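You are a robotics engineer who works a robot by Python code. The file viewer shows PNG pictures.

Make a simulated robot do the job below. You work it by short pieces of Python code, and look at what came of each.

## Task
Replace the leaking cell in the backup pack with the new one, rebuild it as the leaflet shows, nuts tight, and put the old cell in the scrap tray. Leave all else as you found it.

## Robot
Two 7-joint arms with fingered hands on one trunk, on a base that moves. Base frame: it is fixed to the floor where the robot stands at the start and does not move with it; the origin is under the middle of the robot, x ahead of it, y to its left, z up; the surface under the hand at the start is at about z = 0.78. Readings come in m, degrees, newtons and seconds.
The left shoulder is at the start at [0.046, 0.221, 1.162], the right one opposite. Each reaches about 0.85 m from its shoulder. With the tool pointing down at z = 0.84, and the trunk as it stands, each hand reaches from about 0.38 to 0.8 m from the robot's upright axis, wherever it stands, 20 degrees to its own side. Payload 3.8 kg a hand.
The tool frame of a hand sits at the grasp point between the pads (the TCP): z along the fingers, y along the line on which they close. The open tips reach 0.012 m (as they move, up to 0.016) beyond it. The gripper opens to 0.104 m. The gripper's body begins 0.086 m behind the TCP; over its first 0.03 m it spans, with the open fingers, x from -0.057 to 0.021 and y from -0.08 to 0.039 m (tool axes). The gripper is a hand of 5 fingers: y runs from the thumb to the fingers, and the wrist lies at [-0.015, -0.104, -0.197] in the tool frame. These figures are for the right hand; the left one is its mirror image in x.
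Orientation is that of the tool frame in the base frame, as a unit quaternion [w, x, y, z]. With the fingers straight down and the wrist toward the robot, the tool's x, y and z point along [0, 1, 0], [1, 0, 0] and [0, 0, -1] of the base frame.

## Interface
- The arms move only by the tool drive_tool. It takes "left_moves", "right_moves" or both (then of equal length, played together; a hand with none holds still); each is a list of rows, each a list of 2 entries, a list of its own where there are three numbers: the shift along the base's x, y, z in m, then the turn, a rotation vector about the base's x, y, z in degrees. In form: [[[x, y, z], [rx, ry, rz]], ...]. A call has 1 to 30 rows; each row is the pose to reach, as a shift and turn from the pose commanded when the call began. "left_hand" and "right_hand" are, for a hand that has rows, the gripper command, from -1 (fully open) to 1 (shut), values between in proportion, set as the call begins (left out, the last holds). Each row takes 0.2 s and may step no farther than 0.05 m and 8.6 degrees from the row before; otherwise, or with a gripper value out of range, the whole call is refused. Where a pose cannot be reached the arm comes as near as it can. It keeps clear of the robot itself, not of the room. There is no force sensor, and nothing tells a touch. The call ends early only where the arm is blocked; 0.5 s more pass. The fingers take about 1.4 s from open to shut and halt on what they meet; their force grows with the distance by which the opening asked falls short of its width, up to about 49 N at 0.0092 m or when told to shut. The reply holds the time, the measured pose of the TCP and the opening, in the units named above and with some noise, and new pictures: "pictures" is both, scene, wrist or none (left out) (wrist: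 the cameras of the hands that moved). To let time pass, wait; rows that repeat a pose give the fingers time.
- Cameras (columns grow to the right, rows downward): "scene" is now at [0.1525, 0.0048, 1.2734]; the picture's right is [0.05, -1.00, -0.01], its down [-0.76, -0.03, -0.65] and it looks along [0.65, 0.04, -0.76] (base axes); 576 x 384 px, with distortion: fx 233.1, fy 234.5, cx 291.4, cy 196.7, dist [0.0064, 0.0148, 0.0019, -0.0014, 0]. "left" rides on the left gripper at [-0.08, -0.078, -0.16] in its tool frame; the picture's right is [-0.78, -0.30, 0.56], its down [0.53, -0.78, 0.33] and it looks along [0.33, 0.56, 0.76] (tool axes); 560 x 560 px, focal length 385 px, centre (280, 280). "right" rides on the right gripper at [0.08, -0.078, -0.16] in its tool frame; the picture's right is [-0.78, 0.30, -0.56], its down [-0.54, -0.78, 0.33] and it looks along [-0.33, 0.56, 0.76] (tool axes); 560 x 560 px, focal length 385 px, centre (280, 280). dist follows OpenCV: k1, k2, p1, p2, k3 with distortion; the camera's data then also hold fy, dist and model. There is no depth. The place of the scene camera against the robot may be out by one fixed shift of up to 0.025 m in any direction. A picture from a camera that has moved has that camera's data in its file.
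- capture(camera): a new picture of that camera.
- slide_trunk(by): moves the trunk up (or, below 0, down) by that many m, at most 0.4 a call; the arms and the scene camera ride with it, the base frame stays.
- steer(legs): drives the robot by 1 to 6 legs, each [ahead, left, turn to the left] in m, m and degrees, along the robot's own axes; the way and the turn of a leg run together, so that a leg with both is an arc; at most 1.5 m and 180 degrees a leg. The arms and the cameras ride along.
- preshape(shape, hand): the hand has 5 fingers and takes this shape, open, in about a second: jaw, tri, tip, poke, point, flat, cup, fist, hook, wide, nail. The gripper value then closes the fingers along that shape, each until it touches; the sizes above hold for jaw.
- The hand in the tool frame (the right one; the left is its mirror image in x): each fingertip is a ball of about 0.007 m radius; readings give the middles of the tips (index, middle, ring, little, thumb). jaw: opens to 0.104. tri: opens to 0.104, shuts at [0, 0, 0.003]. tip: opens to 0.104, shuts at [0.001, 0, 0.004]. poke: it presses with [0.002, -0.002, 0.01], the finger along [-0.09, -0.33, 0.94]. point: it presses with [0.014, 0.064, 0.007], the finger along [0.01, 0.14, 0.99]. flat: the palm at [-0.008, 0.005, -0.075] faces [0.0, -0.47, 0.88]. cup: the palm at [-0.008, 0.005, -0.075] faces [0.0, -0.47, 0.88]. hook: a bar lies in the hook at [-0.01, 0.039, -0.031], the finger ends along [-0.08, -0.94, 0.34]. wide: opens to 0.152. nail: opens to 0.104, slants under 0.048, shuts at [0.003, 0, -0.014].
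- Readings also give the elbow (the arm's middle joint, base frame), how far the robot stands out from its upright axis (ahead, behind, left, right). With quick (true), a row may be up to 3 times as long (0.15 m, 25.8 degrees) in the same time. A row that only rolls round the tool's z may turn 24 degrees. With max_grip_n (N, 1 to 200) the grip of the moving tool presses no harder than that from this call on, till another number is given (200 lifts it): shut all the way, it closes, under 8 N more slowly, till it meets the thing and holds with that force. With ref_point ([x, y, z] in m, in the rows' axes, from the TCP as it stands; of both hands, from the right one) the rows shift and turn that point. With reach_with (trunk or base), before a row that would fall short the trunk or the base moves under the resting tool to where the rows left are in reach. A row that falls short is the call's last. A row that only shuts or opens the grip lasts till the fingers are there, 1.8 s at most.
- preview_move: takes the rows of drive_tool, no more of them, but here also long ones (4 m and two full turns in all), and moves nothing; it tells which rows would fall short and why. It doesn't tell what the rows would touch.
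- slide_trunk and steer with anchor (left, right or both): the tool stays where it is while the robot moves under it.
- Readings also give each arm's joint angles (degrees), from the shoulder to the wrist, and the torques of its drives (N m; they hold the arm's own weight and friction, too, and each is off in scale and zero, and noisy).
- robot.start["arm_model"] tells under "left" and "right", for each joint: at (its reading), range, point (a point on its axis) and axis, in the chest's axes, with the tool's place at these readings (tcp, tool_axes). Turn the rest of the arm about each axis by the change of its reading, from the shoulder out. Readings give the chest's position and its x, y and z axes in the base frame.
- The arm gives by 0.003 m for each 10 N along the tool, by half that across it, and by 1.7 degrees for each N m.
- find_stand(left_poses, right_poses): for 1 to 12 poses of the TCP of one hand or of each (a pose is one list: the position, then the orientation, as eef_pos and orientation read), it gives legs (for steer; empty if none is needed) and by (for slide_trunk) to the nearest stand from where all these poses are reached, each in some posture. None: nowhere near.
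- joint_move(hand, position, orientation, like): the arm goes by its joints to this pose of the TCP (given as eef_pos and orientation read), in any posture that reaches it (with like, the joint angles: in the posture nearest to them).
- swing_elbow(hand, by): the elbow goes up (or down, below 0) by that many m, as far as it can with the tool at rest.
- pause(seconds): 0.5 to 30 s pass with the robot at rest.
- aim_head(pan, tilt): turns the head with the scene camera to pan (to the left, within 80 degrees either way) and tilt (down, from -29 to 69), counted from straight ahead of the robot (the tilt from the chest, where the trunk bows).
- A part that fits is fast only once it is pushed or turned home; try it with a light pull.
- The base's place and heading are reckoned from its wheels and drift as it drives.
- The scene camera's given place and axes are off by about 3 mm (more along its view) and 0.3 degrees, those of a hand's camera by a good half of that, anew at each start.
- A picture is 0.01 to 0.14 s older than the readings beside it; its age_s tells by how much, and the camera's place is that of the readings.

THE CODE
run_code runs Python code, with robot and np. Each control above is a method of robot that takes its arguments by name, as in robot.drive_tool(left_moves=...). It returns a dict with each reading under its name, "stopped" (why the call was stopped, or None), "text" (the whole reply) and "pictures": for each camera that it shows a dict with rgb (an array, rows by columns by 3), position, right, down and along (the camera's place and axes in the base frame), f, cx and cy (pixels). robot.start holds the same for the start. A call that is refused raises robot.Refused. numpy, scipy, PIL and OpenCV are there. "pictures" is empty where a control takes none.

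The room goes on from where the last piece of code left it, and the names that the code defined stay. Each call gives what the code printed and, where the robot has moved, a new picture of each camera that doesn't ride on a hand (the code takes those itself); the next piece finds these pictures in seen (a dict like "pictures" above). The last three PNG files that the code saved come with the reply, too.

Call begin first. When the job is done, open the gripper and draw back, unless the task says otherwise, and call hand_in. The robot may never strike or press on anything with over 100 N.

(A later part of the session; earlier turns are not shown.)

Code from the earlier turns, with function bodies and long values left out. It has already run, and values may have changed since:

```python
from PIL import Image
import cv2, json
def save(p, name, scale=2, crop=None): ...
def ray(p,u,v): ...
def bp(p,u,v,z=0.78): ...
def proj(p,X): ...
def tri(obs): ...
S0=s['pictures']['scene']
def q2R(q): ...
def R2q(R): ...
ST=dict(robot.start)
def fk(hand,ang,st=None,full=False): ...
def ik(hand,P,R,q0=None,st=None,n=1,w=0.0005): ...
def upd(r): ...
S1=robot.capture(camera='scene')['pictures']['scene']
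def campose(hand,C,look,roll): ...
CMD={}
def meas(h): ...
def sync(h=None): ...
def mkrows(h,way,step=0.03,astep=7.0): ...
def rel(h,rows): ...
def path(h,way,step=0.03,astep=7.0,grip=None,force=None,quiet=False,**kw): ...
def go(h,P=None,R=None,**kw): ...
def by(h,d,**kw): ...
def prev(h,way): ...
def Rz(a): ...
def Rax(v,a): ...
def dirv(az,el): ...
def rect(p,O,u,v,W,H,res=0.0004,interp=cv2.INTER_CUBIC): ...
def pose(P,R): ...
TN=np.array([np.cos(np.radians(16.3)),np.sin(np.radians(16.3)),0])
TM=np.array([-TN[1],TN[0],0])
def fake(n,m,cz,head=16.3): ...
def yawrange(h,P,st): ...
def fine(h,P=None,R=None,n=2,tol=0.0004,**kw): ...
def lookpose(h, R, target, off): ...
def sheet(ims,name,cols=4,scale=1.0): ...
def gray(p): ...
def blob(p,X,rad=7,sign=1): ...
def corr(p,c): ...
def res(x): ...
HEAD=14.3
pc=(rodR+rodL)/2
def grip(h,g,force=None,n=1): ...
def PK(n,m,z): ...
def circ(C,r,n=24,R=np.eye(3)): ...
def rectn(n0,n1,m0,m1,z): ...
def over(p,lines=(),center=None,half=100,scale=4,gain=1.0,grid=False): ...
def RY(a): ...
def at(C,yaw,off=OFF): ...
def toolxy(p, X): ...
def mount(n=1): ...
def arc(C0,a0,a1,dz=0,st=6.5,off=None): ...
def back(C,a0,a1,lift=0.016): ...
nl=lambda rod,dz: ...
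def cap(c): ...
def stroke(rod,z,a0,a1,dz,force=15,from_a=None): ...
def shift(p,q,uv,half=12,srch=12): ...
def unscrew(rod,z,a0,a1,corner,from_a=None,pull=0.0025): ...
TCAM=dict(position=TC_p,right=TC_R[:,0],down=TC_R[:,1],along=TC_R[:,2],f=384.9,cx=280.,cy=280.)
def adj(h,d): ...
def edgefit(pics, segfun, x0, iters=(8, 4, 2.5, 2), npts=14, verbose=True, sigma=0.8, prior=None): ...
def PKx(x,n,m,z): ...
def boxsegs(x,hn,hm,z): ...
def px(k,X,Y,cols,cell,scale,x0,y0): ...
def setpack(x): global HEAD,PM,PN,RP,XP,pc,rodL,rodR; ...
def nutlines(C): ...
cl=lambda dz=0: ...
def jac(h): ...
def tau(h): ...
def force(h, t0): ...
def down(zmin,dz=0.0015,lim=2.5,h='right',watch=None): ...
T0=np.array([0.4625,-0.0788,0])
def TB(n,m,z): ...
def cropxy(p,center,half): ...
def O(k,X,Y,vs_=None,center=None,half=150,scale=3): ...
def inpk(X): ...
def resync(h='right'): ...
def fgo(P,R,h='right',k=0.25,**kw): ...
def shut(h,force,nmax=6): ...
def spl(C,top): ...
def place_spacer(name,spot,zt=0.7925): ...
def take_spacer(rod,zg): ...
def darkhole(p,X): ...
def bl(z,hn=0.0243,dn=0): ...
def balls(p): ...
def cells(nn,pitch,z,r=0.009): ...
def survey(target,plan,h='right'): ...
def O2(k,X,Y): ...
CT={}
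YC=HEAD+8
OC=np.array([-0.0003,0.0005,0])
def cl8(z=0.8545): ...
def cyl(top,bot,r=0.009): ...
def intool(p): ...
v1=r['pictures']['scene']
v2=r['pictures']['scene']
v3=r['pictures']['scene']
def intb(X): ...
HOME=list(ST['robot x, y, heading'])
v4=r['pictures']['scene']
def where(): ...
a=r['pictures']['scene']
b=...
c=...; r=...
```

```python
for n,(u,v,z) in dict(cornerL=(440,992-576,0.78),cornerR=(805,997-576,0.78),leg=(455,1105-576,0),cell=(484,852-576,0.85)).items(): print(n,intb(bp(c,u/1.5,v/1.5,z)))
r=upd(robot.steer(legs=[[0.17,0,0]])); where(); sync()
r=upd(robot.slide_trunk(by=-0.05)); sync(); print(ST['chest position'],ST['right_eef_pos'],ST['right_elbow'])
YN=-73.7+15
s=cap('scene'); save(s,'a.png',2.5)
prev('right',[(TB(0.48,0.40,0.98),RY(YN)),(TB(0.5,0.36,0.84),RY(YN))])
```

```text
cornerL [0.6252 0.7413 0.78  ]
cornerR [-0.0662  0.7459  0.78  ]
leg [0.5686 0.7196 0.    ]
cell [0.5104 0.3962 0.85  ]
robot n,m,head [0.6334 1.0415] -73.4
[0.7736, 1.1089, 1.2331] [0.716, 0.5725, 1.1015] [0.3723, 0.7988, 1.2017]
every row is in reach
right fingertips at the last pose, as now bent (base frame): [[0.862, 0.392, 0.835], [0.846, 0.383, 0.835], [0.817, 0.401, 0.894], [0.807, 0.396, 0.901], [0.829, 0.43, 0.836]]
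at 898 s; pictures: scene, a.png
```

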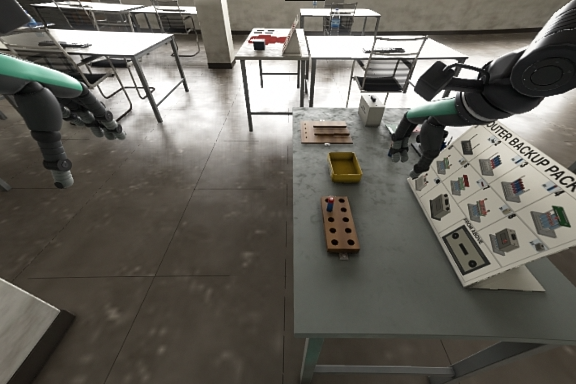

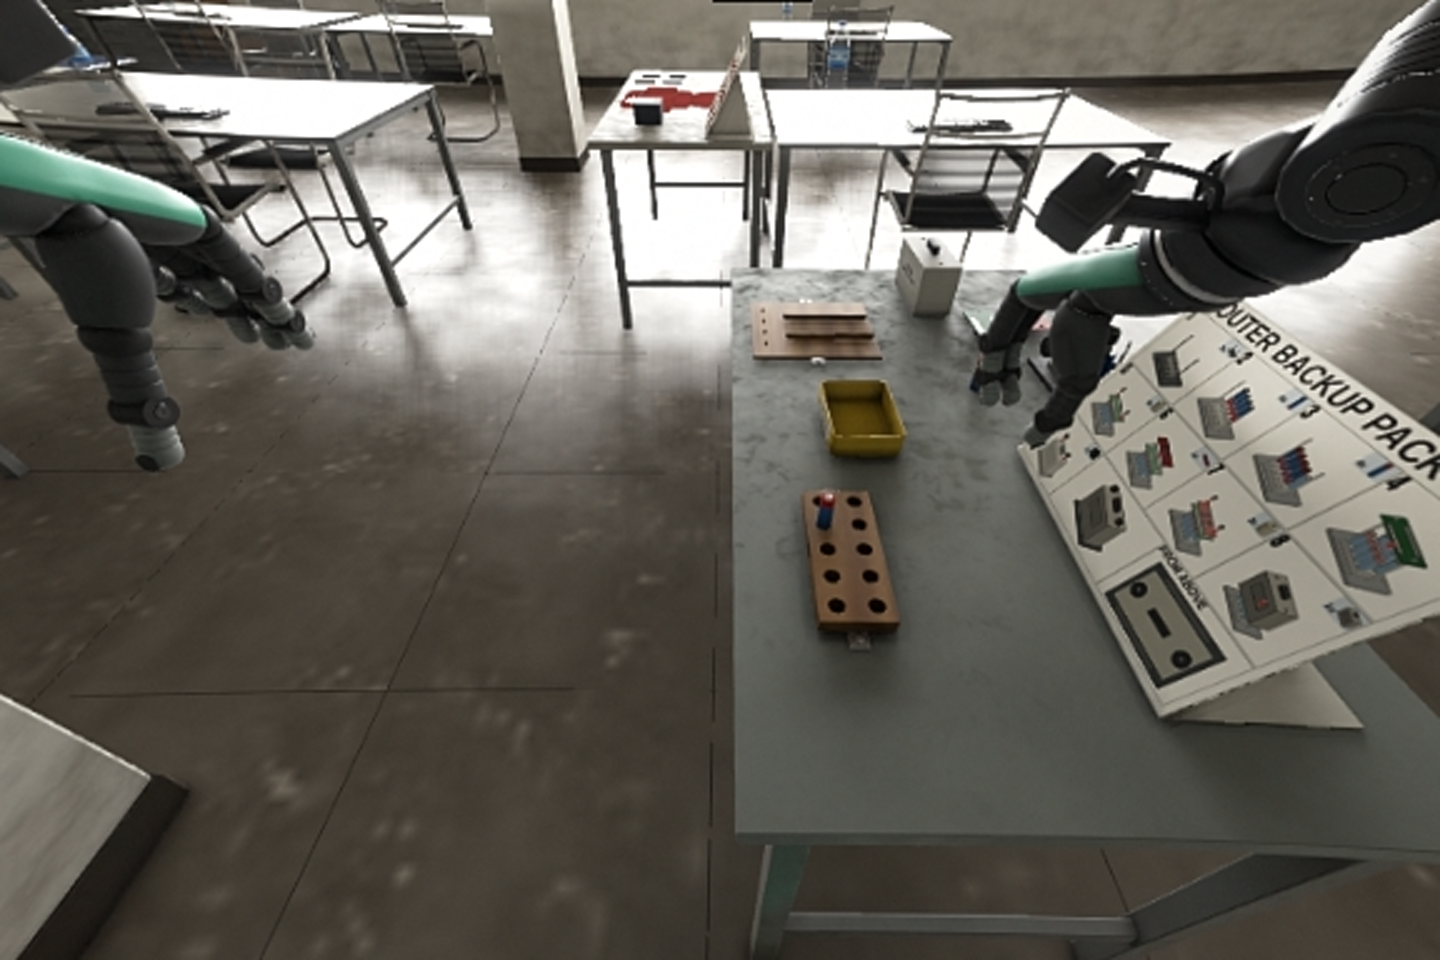

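```python
resync()
G=TB(0.505,0.37,0.85)
fgo(TB(0.46,0.42,1.0),RY(YN))
vc=survey(G,[(YN,[0.03,0.03,0.09]),(YN+35,[0.03,0.02,0.07]),(YN-25,[0.03,0.03,0.08]),(YN,[0.07,0.06,0.06])])
sheet([over(q,[circ(G,0.009)],G,75,4,1.4,grid=True) for q in vc],'a.png',2)
```

```text
resync [ 0.46  1.52 -0.1 ] [ 0.0521  0.0821 -0.0447]
right at [0.7858 0.4531 0.9987] err [-0.3304 -0.3249 -1.3   ] aerr [ 0.1  0.1 -0.2] w 0.034 q [72.1, 41.2, -64.9, 84.9, 57.4, -65.1, 26.3]
at 909 s; pictures: scene, a.png
```

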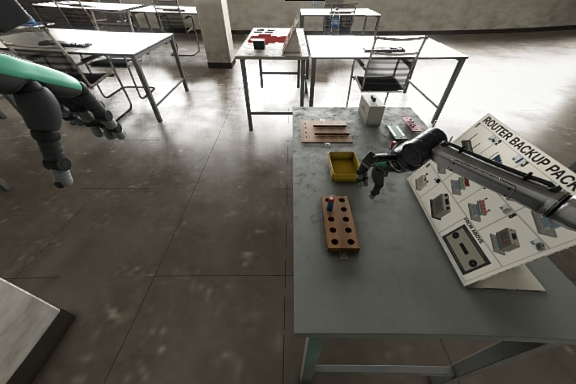

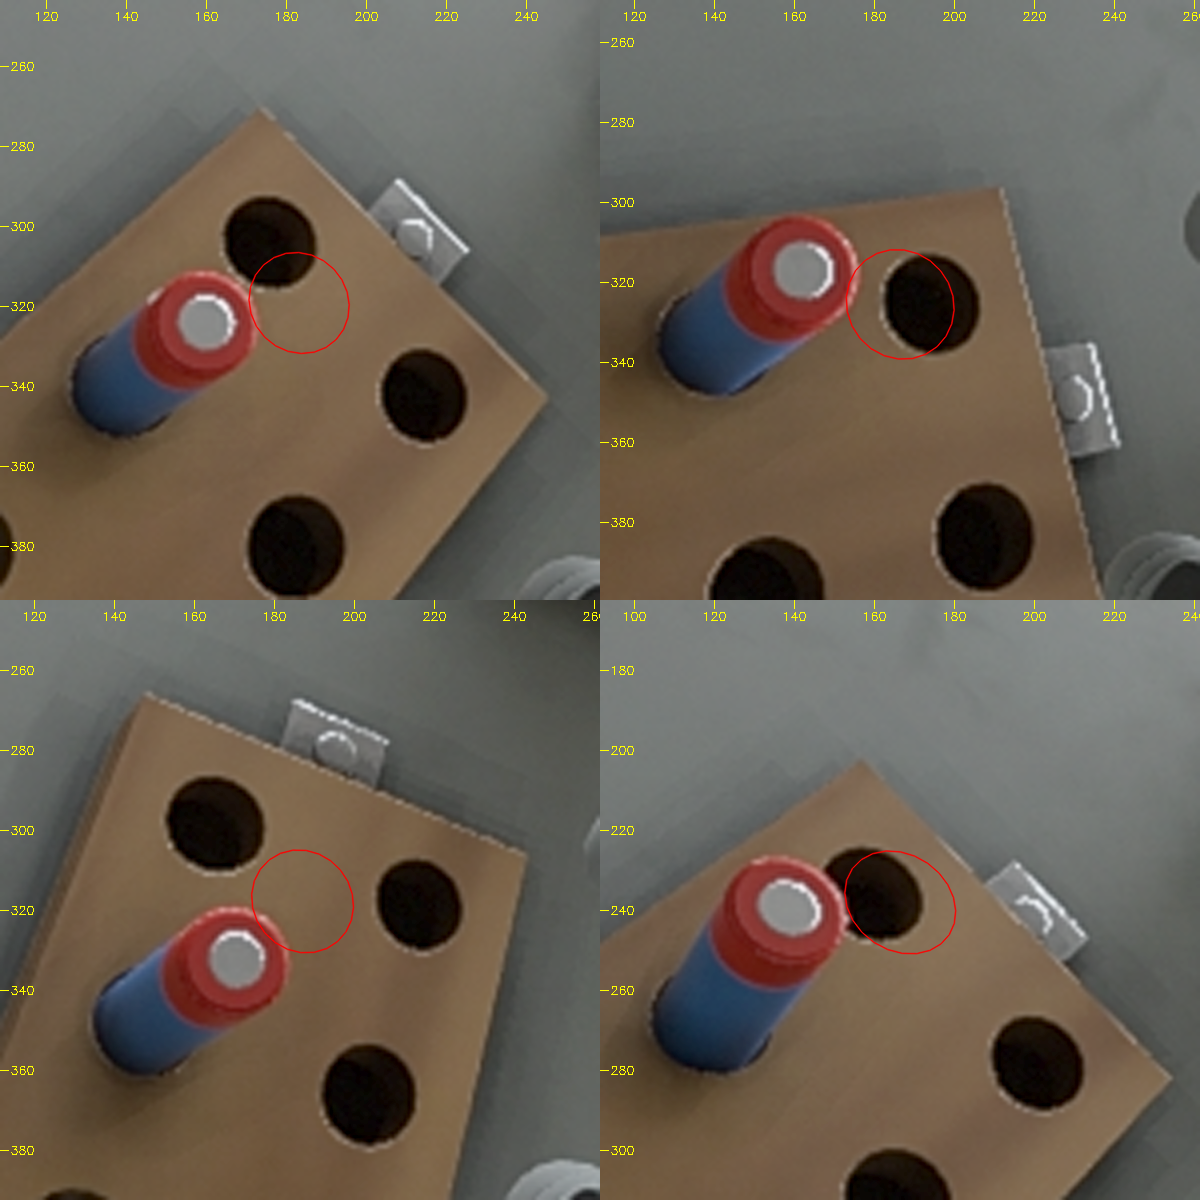

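```python
o=[O(k,X,Y,vc,G,75,4) for k,(X,Y) in enumerate([(207,322),(803,269),(238,958),(790,907)])]
NEW,e=tri(o); print(NEW,e)
def button(p,uv,rad=12):
    # centre of the grey button inside the red cap
    im=p['rgb'].astype(float); red=(im[...,0]-0.5*(im[...,1]+im[...,2]))/(im.mean(2)+10)
    u,v=int(round(uv[0])),int(round(uv[1])); m=(red<0.25).astype(np.uint8)
    n,lab,stt,cen=cv2.connectedComponentsWithStats(m,connectivity=4)
    best=None
    for i in range(1,n):
        if 60<stt[i,4]<520:
            d=np.linalg.norm(cen[i]-uv)
            if d<rad and (best is None or d<best[0]): best=(d,cen[i],stt[i,4])
    return None if best is None else best[1]
print([ (button(p,(u,v)),round(u,1),round(v,1)) for p,u,v in o])
fgo(*at([NEW[0],NEW[1],0.90],YN,OC)); grip('right',0.45,force=15,n=3)
fgo(*at([NEW[0],NEW[1],NEW[2]+0.0165],YN,OC),step=0.008); a=cap('right')
b=button(a,(255,357)); t=bp(TCAM,*b,0.0165); print(b,t)
sheet([over(a,[circ(NEW,0.009)]+balls(a),(260,345),75,4,1.4)],'a.png',1)
```

```text
[0.8474 0.4345 0.8511] [0.0002 0.0008 0.0011 0.0013]
[(array([160.2899, 323.971 ]), 160.4, 324.1), (array([162.6218, 317.0128]), 162.4, 316.9), (array([170.8298, 332.156 ]), 171.1, 332.1), (array([139.0633, 239.3481]), 139.1, 239.4)]
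right at [0.8474 0.4358 0.9005] err [-0.0424  0.7425  0.5   ] aerr [-0.   0.1  0.1] w 0.034 q [69.3, 27.6, -72.4, 67.1, 52.0, -52.9, 27.2]
right at [0.846  0.4344 0.8674] err [-1.4424 -0.6575 -0.1762] aerr [-0.1  0.1  0.1] w 0.0297 q [67.9, 26.4, -74.7, 63.5, 51.8, -48.5, 27.1]
[255.2688 357.2903] [0.0004 0.0008 0.0165]
at 912 s; pictures: scene, a.png
```

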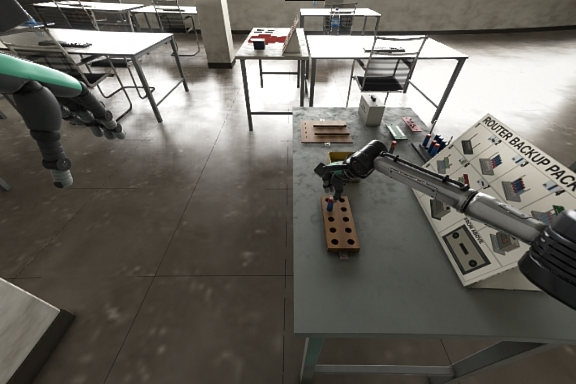

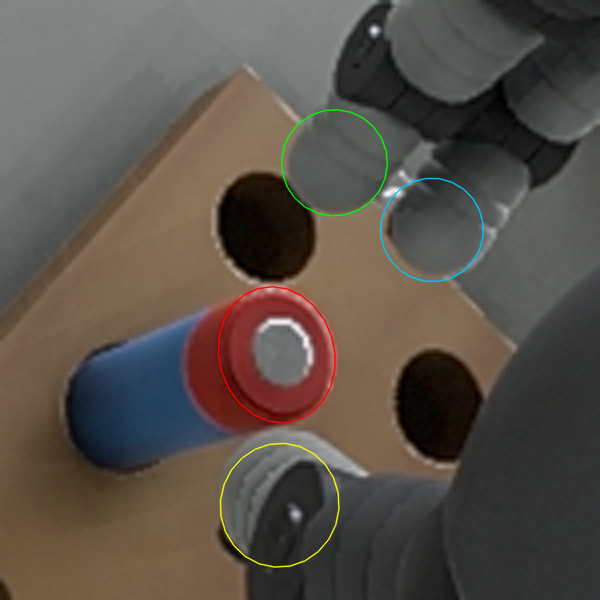

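```python
d=RY(YN)@np.array([t[0]+0.0005,t[1]-0.0018,0]); P=CMD['right'][0]+d
go('right',[P[0],P[1],NEW[2]-0.0038],RY(YN),step=0.004); a=cap('right')
shut('right',7); b=cap('right'); t0=tau('right')
by('right',[0,0,0.01],step=0.002); print(force('right',t0)); by('right',[0,0,0.06],step=0.004); c=cap('right'); print(ST['right_fingertips'])
sheet([over(x,balls(x),(250,350),75,4,1.4) for x in (a,b,c)],'a.png',3)
```

```text
right at [0.8475 0.4369 0.8465] err [ 0.1597  0.729  -0.7762] aerr [-0.1  0.1  0.1] w 0.0297 q [66.2, 24.9, -75.0, 61.1, 50.8, -46.3, 27.0]
shut 2 0.011 [[0.0088, 0.0089, 0.0039], [-0.0093, 0.013, 0.0039], [-0.0249, -0.0056, -0.0644], [-0.0368, -0.0056, -0.0692], [-0.0001, -0.0153, 0.0021]]
right at [0.8482 0.4362 0.8564] err [ 0.8597  0.029  -0.8762] aerr [-0.1  0.1  0.1] w 0.0105 q [66.8, 25.6, -74.5, 62.5, 50.9, -47.5, 27.2]
[-0.1104 -0.0299  0.7013]
right at [0.8469 0.435  0.9176] err [-0.4403 -1.171   0.3238] aerr [-0.1  0.1  0.1] w 0.011 q [70.6, 28.3, -71.9, 68.6, 52.7, -54.7, 27.3]
[[0.0088, 0.0089, 0.0039], [-0.0093, 0.013, 0.0039], [-0.0246, -0.0046, -0.0647], [-0.0371, -0.0049, -0.0691], [0.0007, -0.0148, 0.0024]]
at 922 s; pictures: scene, a.png
```

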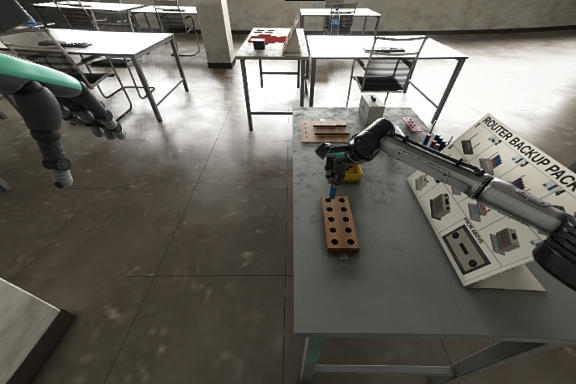

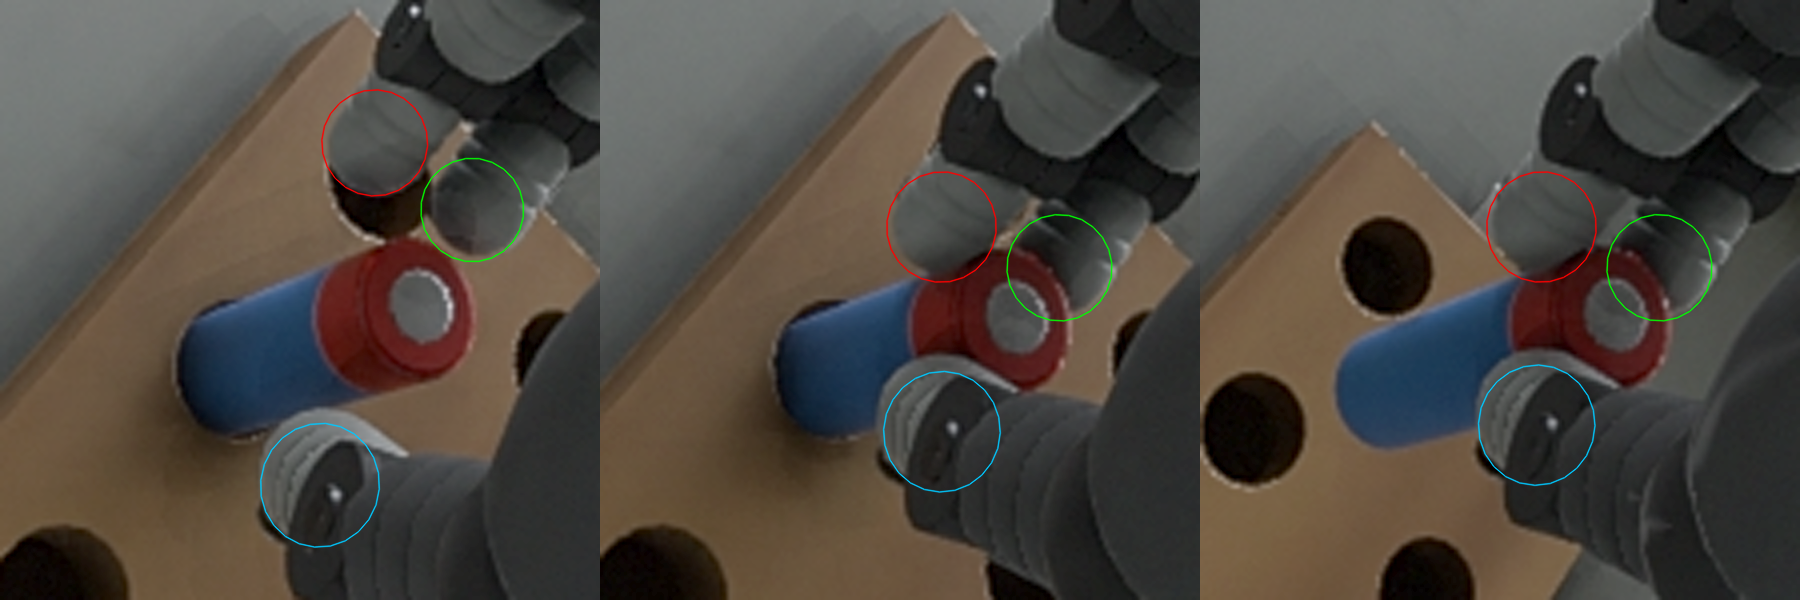

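```python
NEW_HELD0=c
fgo(TB(0.5,0.42,1.0),RY(YN),step=0.02); fgo(TB(0.45,0.54,1.12),RY(YN-7),step=0.02)
r=upd(robot.slide_trunk(by=0.05)); sync(); print(ST['chest position'],ST['right_eef_pos'],ST['right_elbow'],ST['left_eef_pos'])
def check(tag):
    p=cap('right'); print(tag,button(p,(279,341)),ST['right_width']); return p
check('start')
r=upd(robot.steer(legs=[[-0.17,0,0]])); where(); check('back')
n,m,h=where()
r=upd(robot.steer(legs=[[0,0,16.0-h]])); n,m,h=where(); check('turn')
r=upd(robot.steer(legs=[[-1.2,0,0]])); n,m,h=where(); p=check('down the aisle'); sync()
save(p,'a.png',1.5)
```

```text
right at [0.825  0.4657 0.9992] err [ 0.4774  1.0484 -0.8   ] aerr [-0.3  0.   0.2] w 0.011 q [74.9, 37.3, -69.1, 84.8, 55.8, -65.2, 31.2]
right at [0.7422 0.565  1.1191] err [-0.6524 -0.7949 -0.9   ] aerr [ 0.  -0.1 -0.3] w 0.0115 q [80.9, 57.2, -60.6, 115.7, 64.7, -84.1, 45.7]
[0.7706, 1.1174, 1.2839] [0.7424, 0.5653, 1.1684] [0.4268, 0.7749, 1.2007] [1.1766, 0.7675, 1.2096]
start [278.8165 352.4862] 0.0115
robot n,m,head [0.6325 1.2147] -73.7
back [278.6171 352.6667] 0.0116
robot n,m,head [0.6325 1.2147] -73.7
robot n,m,head [0.6327 1.2121] 16.2
turn None 0.0116
robot n,m,head [-0.5773  1.2072] 16.7
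down the aisle None 0.0116
at 939 s; pictures: scene, a.png
```

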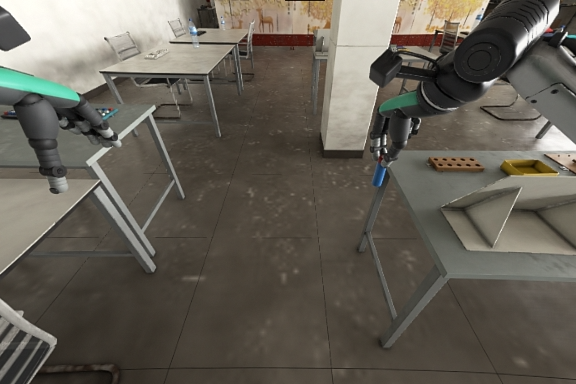

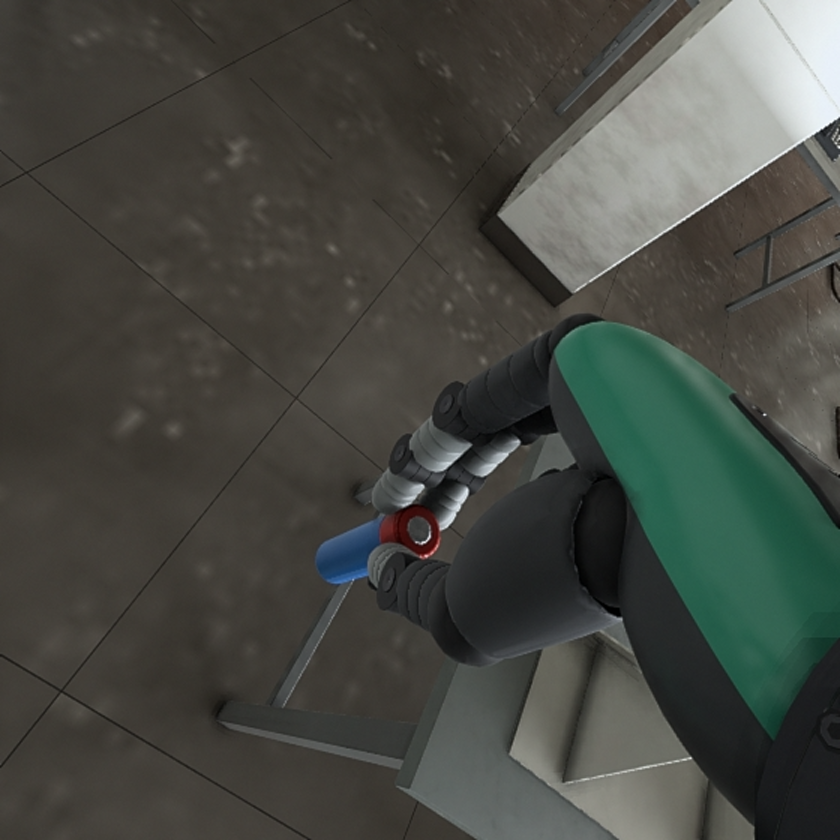

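```python
def drive_to(x,y,hd):
    X,Y,H=ST['robot x, y, heading']; d=Rz(-H)@np.array([x-X,y-Y,0])
    legs=[[float(d[0]),float(d[1]),0]]
    if abs(hd-H)>0.8: legs.append([0,0,float(hd-H)])
    r=upd(robot.steer(legs=legs)); sync(); where(); return r
Ph=np.array([HOME[0],HOME[1],0])-0.14*TN
r=drive_to(Ph[0],Ph[1],16.0)
upd(robot.aim_head(pan=0,tilt=50)); s=cap('scene'); save(s,'a.png',2)
print(button(cap('right'),(279,352)))
```

```text
robot n,m,head [-0.57    0.0551] 16.8
[279.5368 354.039 ]
at 947 s; pictures: scene, a.png
```

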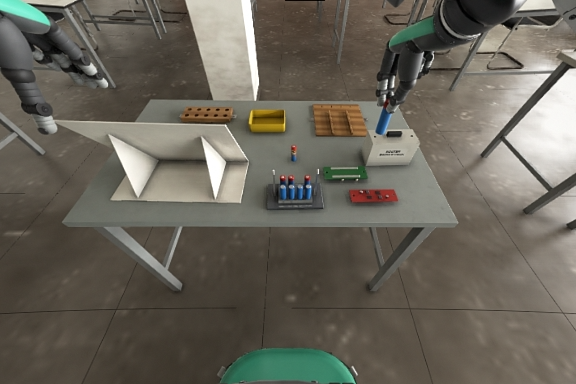

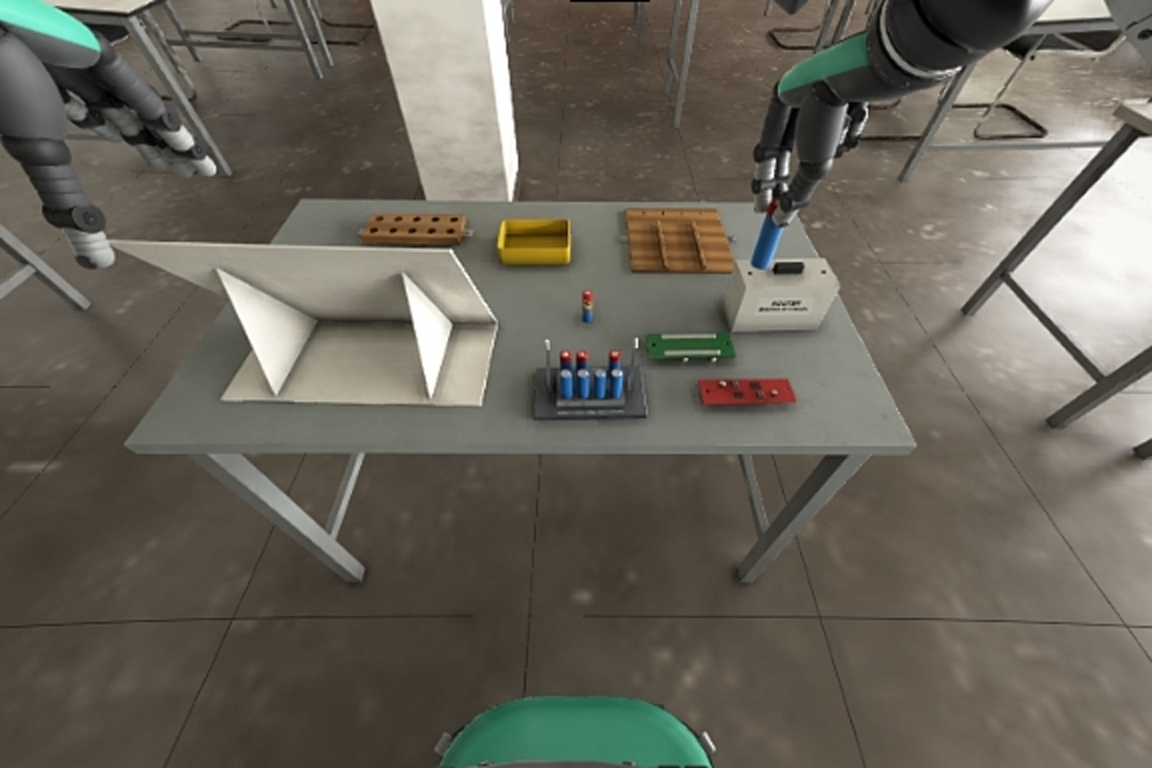

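```python
r=drive_to(HOME[0],HOME[1],16.6); resync()
fgo(PK(0.02,-0.08,1.05),RY(YC),step=0.02); print(ST['right_elbow'])
r=upd(robot.swing_elbow(hand='right',by=0.12)); print(ST['right_elbow'],ST['right_joint angles']); resync()
vs=survey(PK(0,0.0,0.855),[(17,[0.05,0.05,0.135]),(30,[0.05,0.0,0.135]),(60,[0.06,0.04,0.135]),(100,[0.06,0.04,0.135]),(130,[0.04,0.03,0.135])])
sheet([over(q,cl8(),PK(0,0,0.85),100,3,1.3) for q in vs],'a.png',3)
```

```text
robot n,m,head [-0.4338  0.0577] 16.8
resync [-0.48 -0.1  -0.5 ] [ 0.0279 -0.1266 -0.0194]
right at [ 0.5031 -0.1316  1.051 ] err [-0.2007  0.6454  1.    ] aerr [ 0.1  0.1 -0.3] w 0.0087 q [48.5, 47.2, -49.6, 123.9, 39.6, -86.5, 50.6]
[0.3304, -0.4919, 1.1493]
[0.3517, -0.5128, 1.2748] [88.6, 56.2, -93.5, 123.6, 51.7, -68.6, 66.9]
resync [-0.3  -0.52 -0.9 ] [-0.0316 -0.0072  0.0581]
at 966 s; pictures: scene, a.png
```

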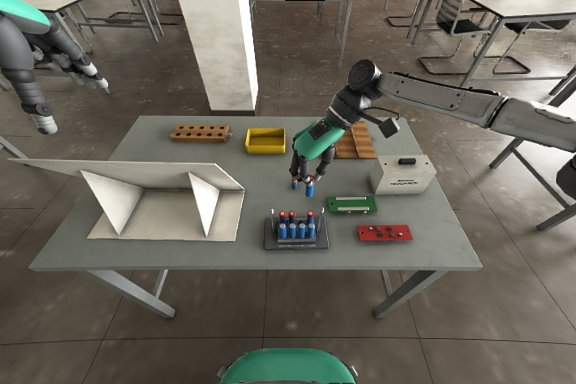

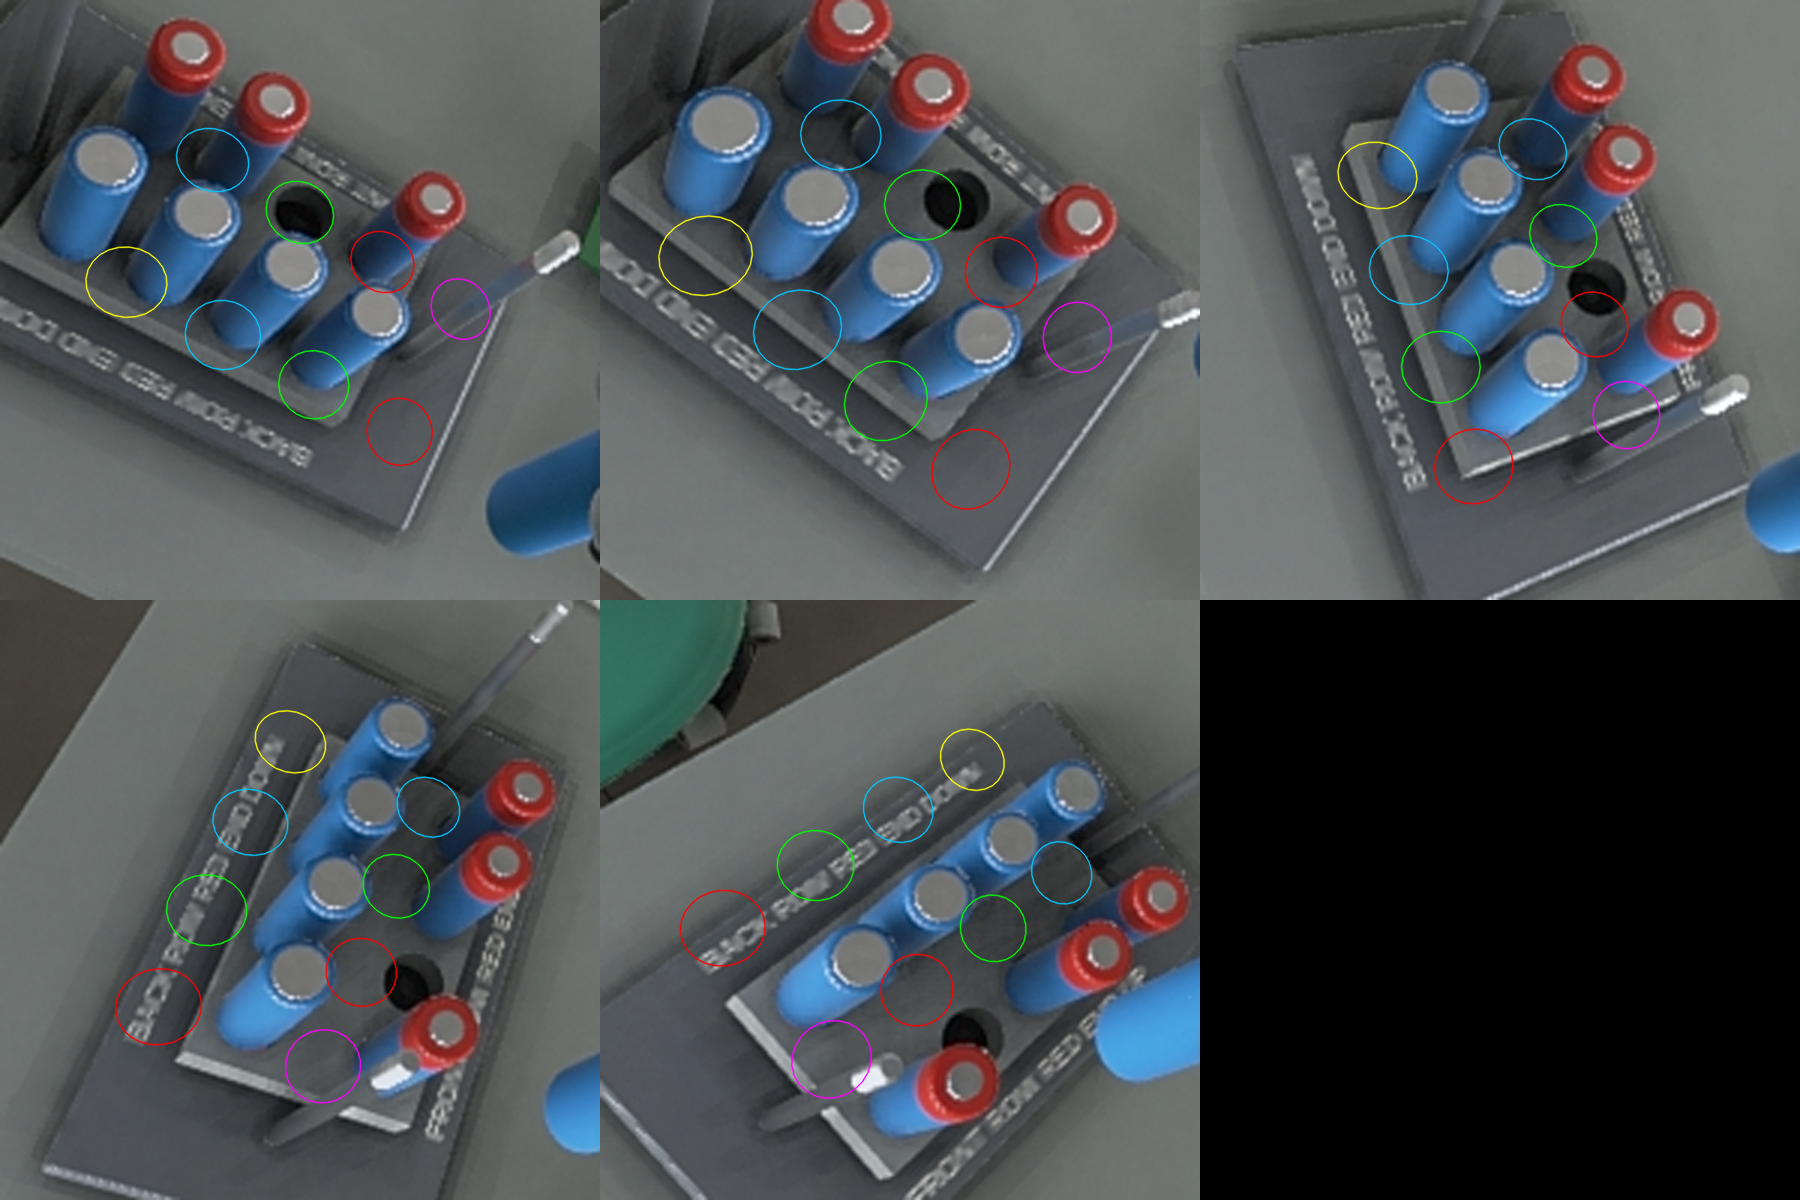

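```python
def O3(k,X,Y): return O(k,X,Y,vs,PK(0,0,0.85),100,3)
f3,e=tri([O3(0,190,47),O3(1,853,14),O3(2,1591,73),O3(3,527,787),O3(4,1161,895)]); print(f3,e)
f0,e=tri([O3(0,436,200),O3(1,1084,214),O3(2,1690,320),O3(3,446,1026),O3(4,963,1081)]); print(f0,e)
b3,e=tri([O3(0,107,158),O3(1,725,123),O3(2,1453,93),O3(3,402,727),O3(4,1076,789)]); print(b3,e)
def rigid(A,B):
    A=np.array(A)[:,:2];B=np.array(B)[:,:2]; a=A.mean(0);b=B.mean(0); H=(A-a).T@(B-b); th=np.arctan2(H[0,1]-H[1,0],H[0,0]+H[1,1])
    R=Rz(np.degrees(th)); t=np.r_[b,0]-R@np.r_[a,0]; return np.degrees(th),t,np.abs((np.c_[A,0*A[:,0]]@R.T+t)[:,:2]-B).max()
th,t,err=rigid([CT['f3'],CT['f0'],CT['b3']],[f3,f0,b3]); print(th,t,err)
Hn=Rz(th)@np.array([HOME[0],HOME[1],0])+t; print(Hn,ST['robot x, y, heading'])
XP_OLD=XP.copy(); pn=Rz(th)@pc+t; setpack([pn[0],pn[1],np.radians(HEAD+th)])
fgo(PK(0.02,-0.03,1.02),RY(60))
r=drive_to(Hn[0],Hn[1],16.8); resync()
vs=survey(PK(0,0.0,0.855),[(17,[0.05,0.05,0.135]),(30,[0.05,0.0,0.135]),(60,[0.06,0.04,0.135]),(100,[0.06,0.04,0.135]),(130,[0.04,0.03,0.135]),(80,[0.03,0.06,0.135]),(20,[0.07,0.03,0.135])])
sheet([over(q,cl8(),PK(0,0,0.85),100,3,1.3) for q in vs[:6]],'a.png',3)
```

```text
[0.4856 0.0075 0.8547] [0.0009 0.0007 0.0008 0.0004 0.0007]
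[ 0.5096 -0.066   0.8553] [0.0009 0.0005 0.0008 0.0003 0.0005]
[ 0.4478 -0.0049  0.8548] [0.001  0.0003 0.0005 0.0005 0.0007]
1.2620697172192177 [0.0164 0.016  0.    ] 0.00017595705164648312
[ 0.0484 -0.1279  0.    ] [0.0297, -0.1452, 16.8]
pack [ 0.4782 -0.0356] 18.41 rods [ 0.4987 -0.0972  0.907 ] [0.4577 0.0261 0.907 ]
right at [ 0.5066 -0.0573  1.022 ] err [-0.0499  0.4008  2.    ] aerr [ 0.2 -0.3 -0.1] w 0.0081 q [97.7, 45.1, -107.1, 108.8, 71.8, -42.4, 29.7]
robot n,m,head [-0.4096  0.0702] 16.8
resync [-2.22 -1.5   1.76] [ 0.1047 -0.0518 -0.    ]
at 985 s; pictures: scene, a.png
```

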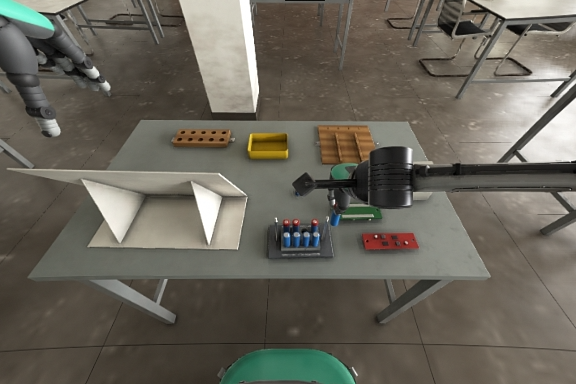

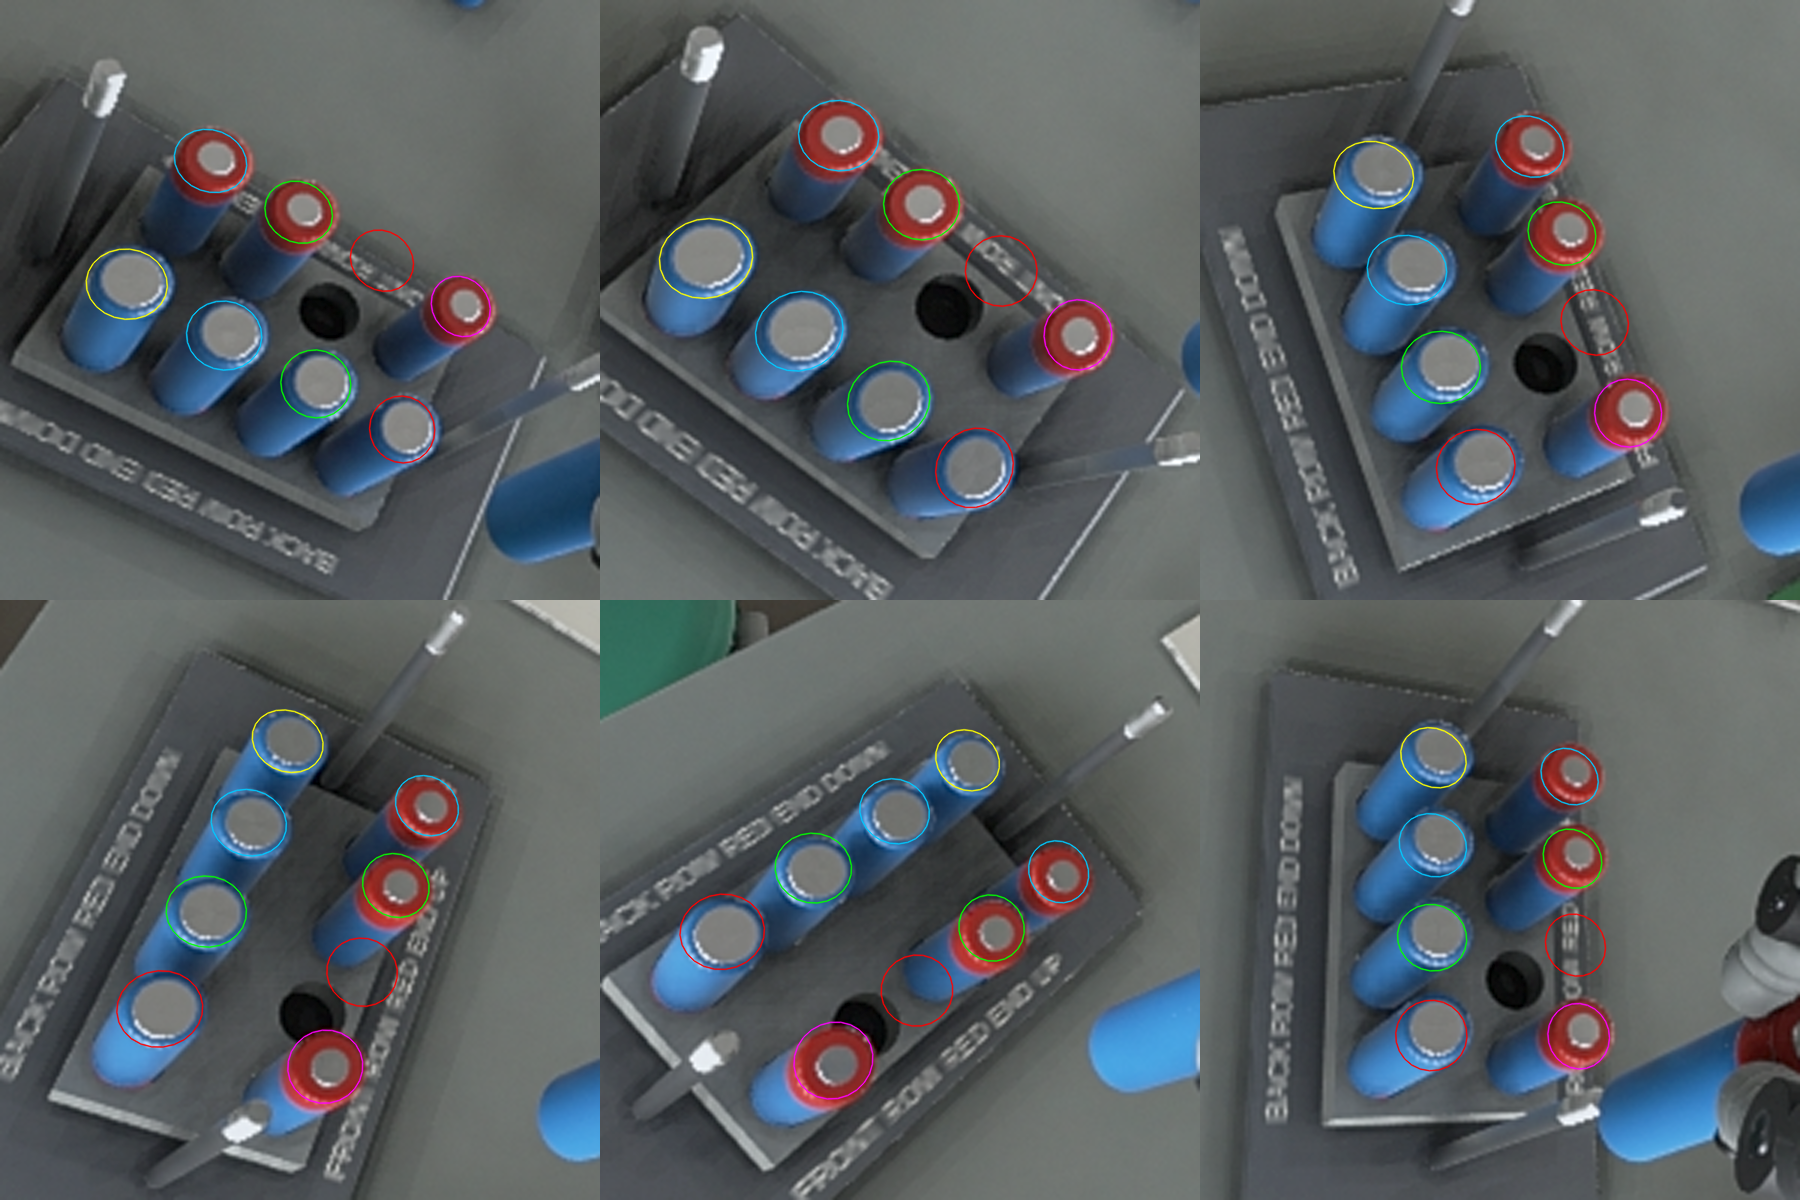

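```python
def ctop(name,vs_):
    G=Rz(th)@CT[name]+t; o=[]
    for p in vs_:
        b=button(p,proj(p,G),8)
        if b is not None: o.append((p,b[0],b[1]))
    return tri(o)
N={k:ctop(k,vs) for k in ('f0','f2','f3')}; print(N)
th2,t2,err=rigid([CT[k] for k in N],[N[k][0] for k in N]); print(th2,t2,err)
# fit circles: cell tops of both rows, for the heading
def circsegs(C,r,n=8): c=circ(C,r,n); return [(c[i],c[i+1]) for i in range(n)]
TH=(th+th2)/2; cA=np.mean([CT[k] for k in N],0); cB=np.mean([N[k][0] for k in N],0); TT=cB-Rz(TH)@cA; TT[2]=0
def W(X): return Rz(TH)@np.array(X)+TT
pn=W([XP_OLD[0],XP_OLD[1],0]); setpack([pn[0],pn[1],XP_OLD[2]+np.radians(TH)])
xh=edgefit(vs,lambda x,p:circsegs(x[:3],x[3],12),list(PK(0.02,-0.0128,0.802))+[0.0097],iters=(3,2,2),npts=2); print(inpk(xh[:3]),xh[3])
p=cap('right'); print(button(p,(279,352)),ST['right_fingertips'])
top=bp(TCAM,*button(p,(279,352)),-0.0035); print(top)
sheet([over(intool(x),cyl(top,top+[0,0,0.065]),(250,355),60,6,1.4,grid=True) for x in (NEW_HELD0,p)],'a.png',2)
```

```text
{'f0': (array([ 0.51  , -0.0658,  0.8559]), array([0.0009, 0.0011, 0.0009, 0.0004, 0.0009, 0.0013, 0.0006])), 'f2': (array([ 0.4941, -0.017 ,  0.8558]), array([0.0008, 0.0009, 0.0007, 0.0004, 0.0009, 0.0013, 0.0005])), 'f3': (array([0.4863, 0.0075, 0.8547]), array([0.0007, 0.0009, 0.0009, 0.0002, 0.0006, 0.0005]))}
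1.301440329665093 [0.0167 0.0156 0.    ] 0.00033840677315377654
pack [ 0.4786 -0.0356] 18.43 rods [ 0.4991 -0.0973  0.907 ] [0.458  0.0261 0.907 ]
edgefit [ 0.5017 -0.0411  0.8052  0.0091] n 163 med res 0.67
[ 0.0202 -0.0125  0.8052] 0.009085172688370037
[278.8967 353.9202] [[0.0088, 0.0081, 0.0046], [-0.0088, 0.0127, 0.0039], [-0.0249, -0.0041, -0.0666], [-0.0366, -0.0041, -0.0711], [0.001, -0.0137, 0.0032]]
[-0.0019 -0.0001 -0.0035]
at 985 s; pictures: a.png
```

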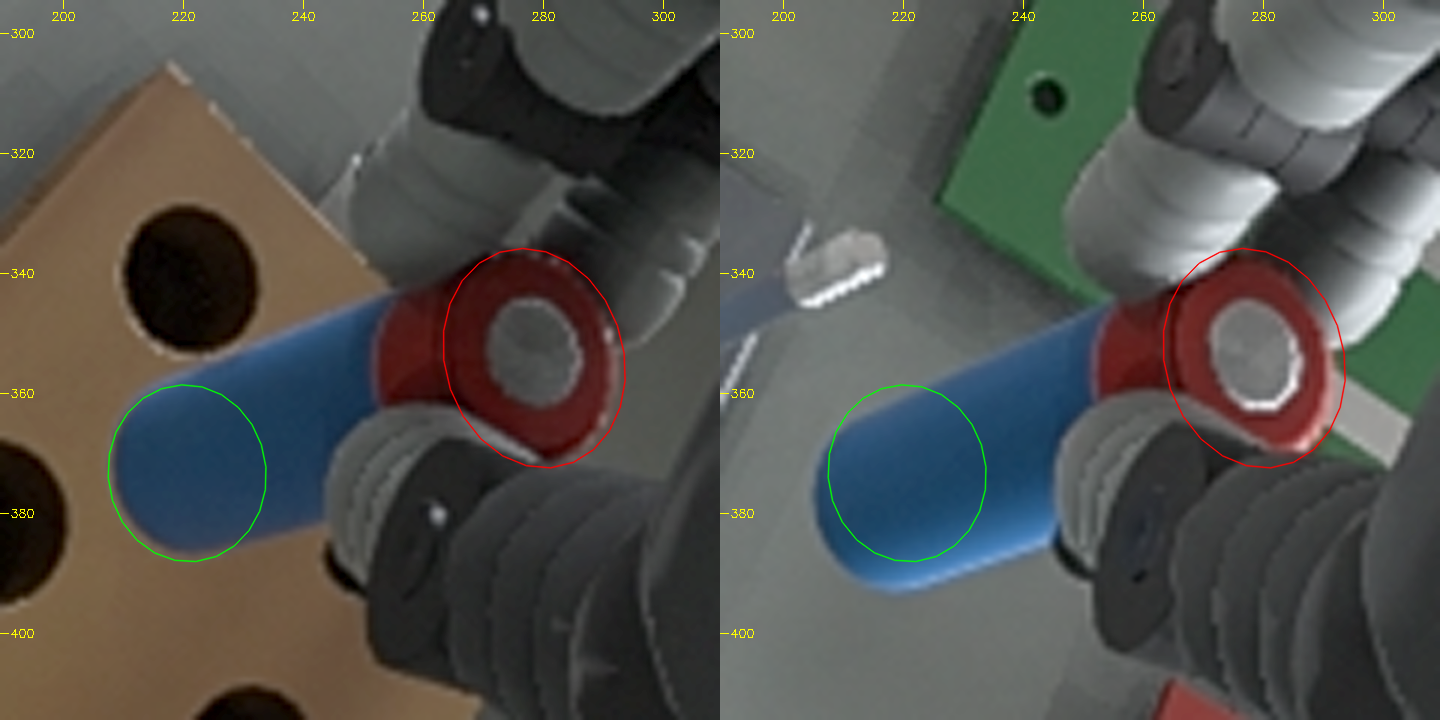

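```python
import inspect
p=cap('right'); s=cap('scene')
POCK=PK(0.0202,-0.0125,0.805)
P,R=p['tool']
bt=button(p,(279,354)); print('button',bt)
top=bp(TCAM,*bt,-0.0035); bot=bp(TCAM,218.5,379,0.0615); print(top,bot)
a=over(p,cl8()+[circ(POCK,0.0094),PK(0,0.065,0.906)[None],PK(0,-0.065,0.906)[None]],(280,280),280,2,1.3,True)
b=over(intool(p),cyl(top,bot),(250,360),70,7,1.4,True)
Image.fromarray(a).save('a.png'); Image.fromarray(b).save('b.png'); save(s,'s.png',2)
```

```text
button [278.8791 353.9953]
[-0.0019 -0.0001 -0.0035] [-0.0019 -0.004   0.0615]
at 985 s; pictures: a.png, b.png, s.png
```

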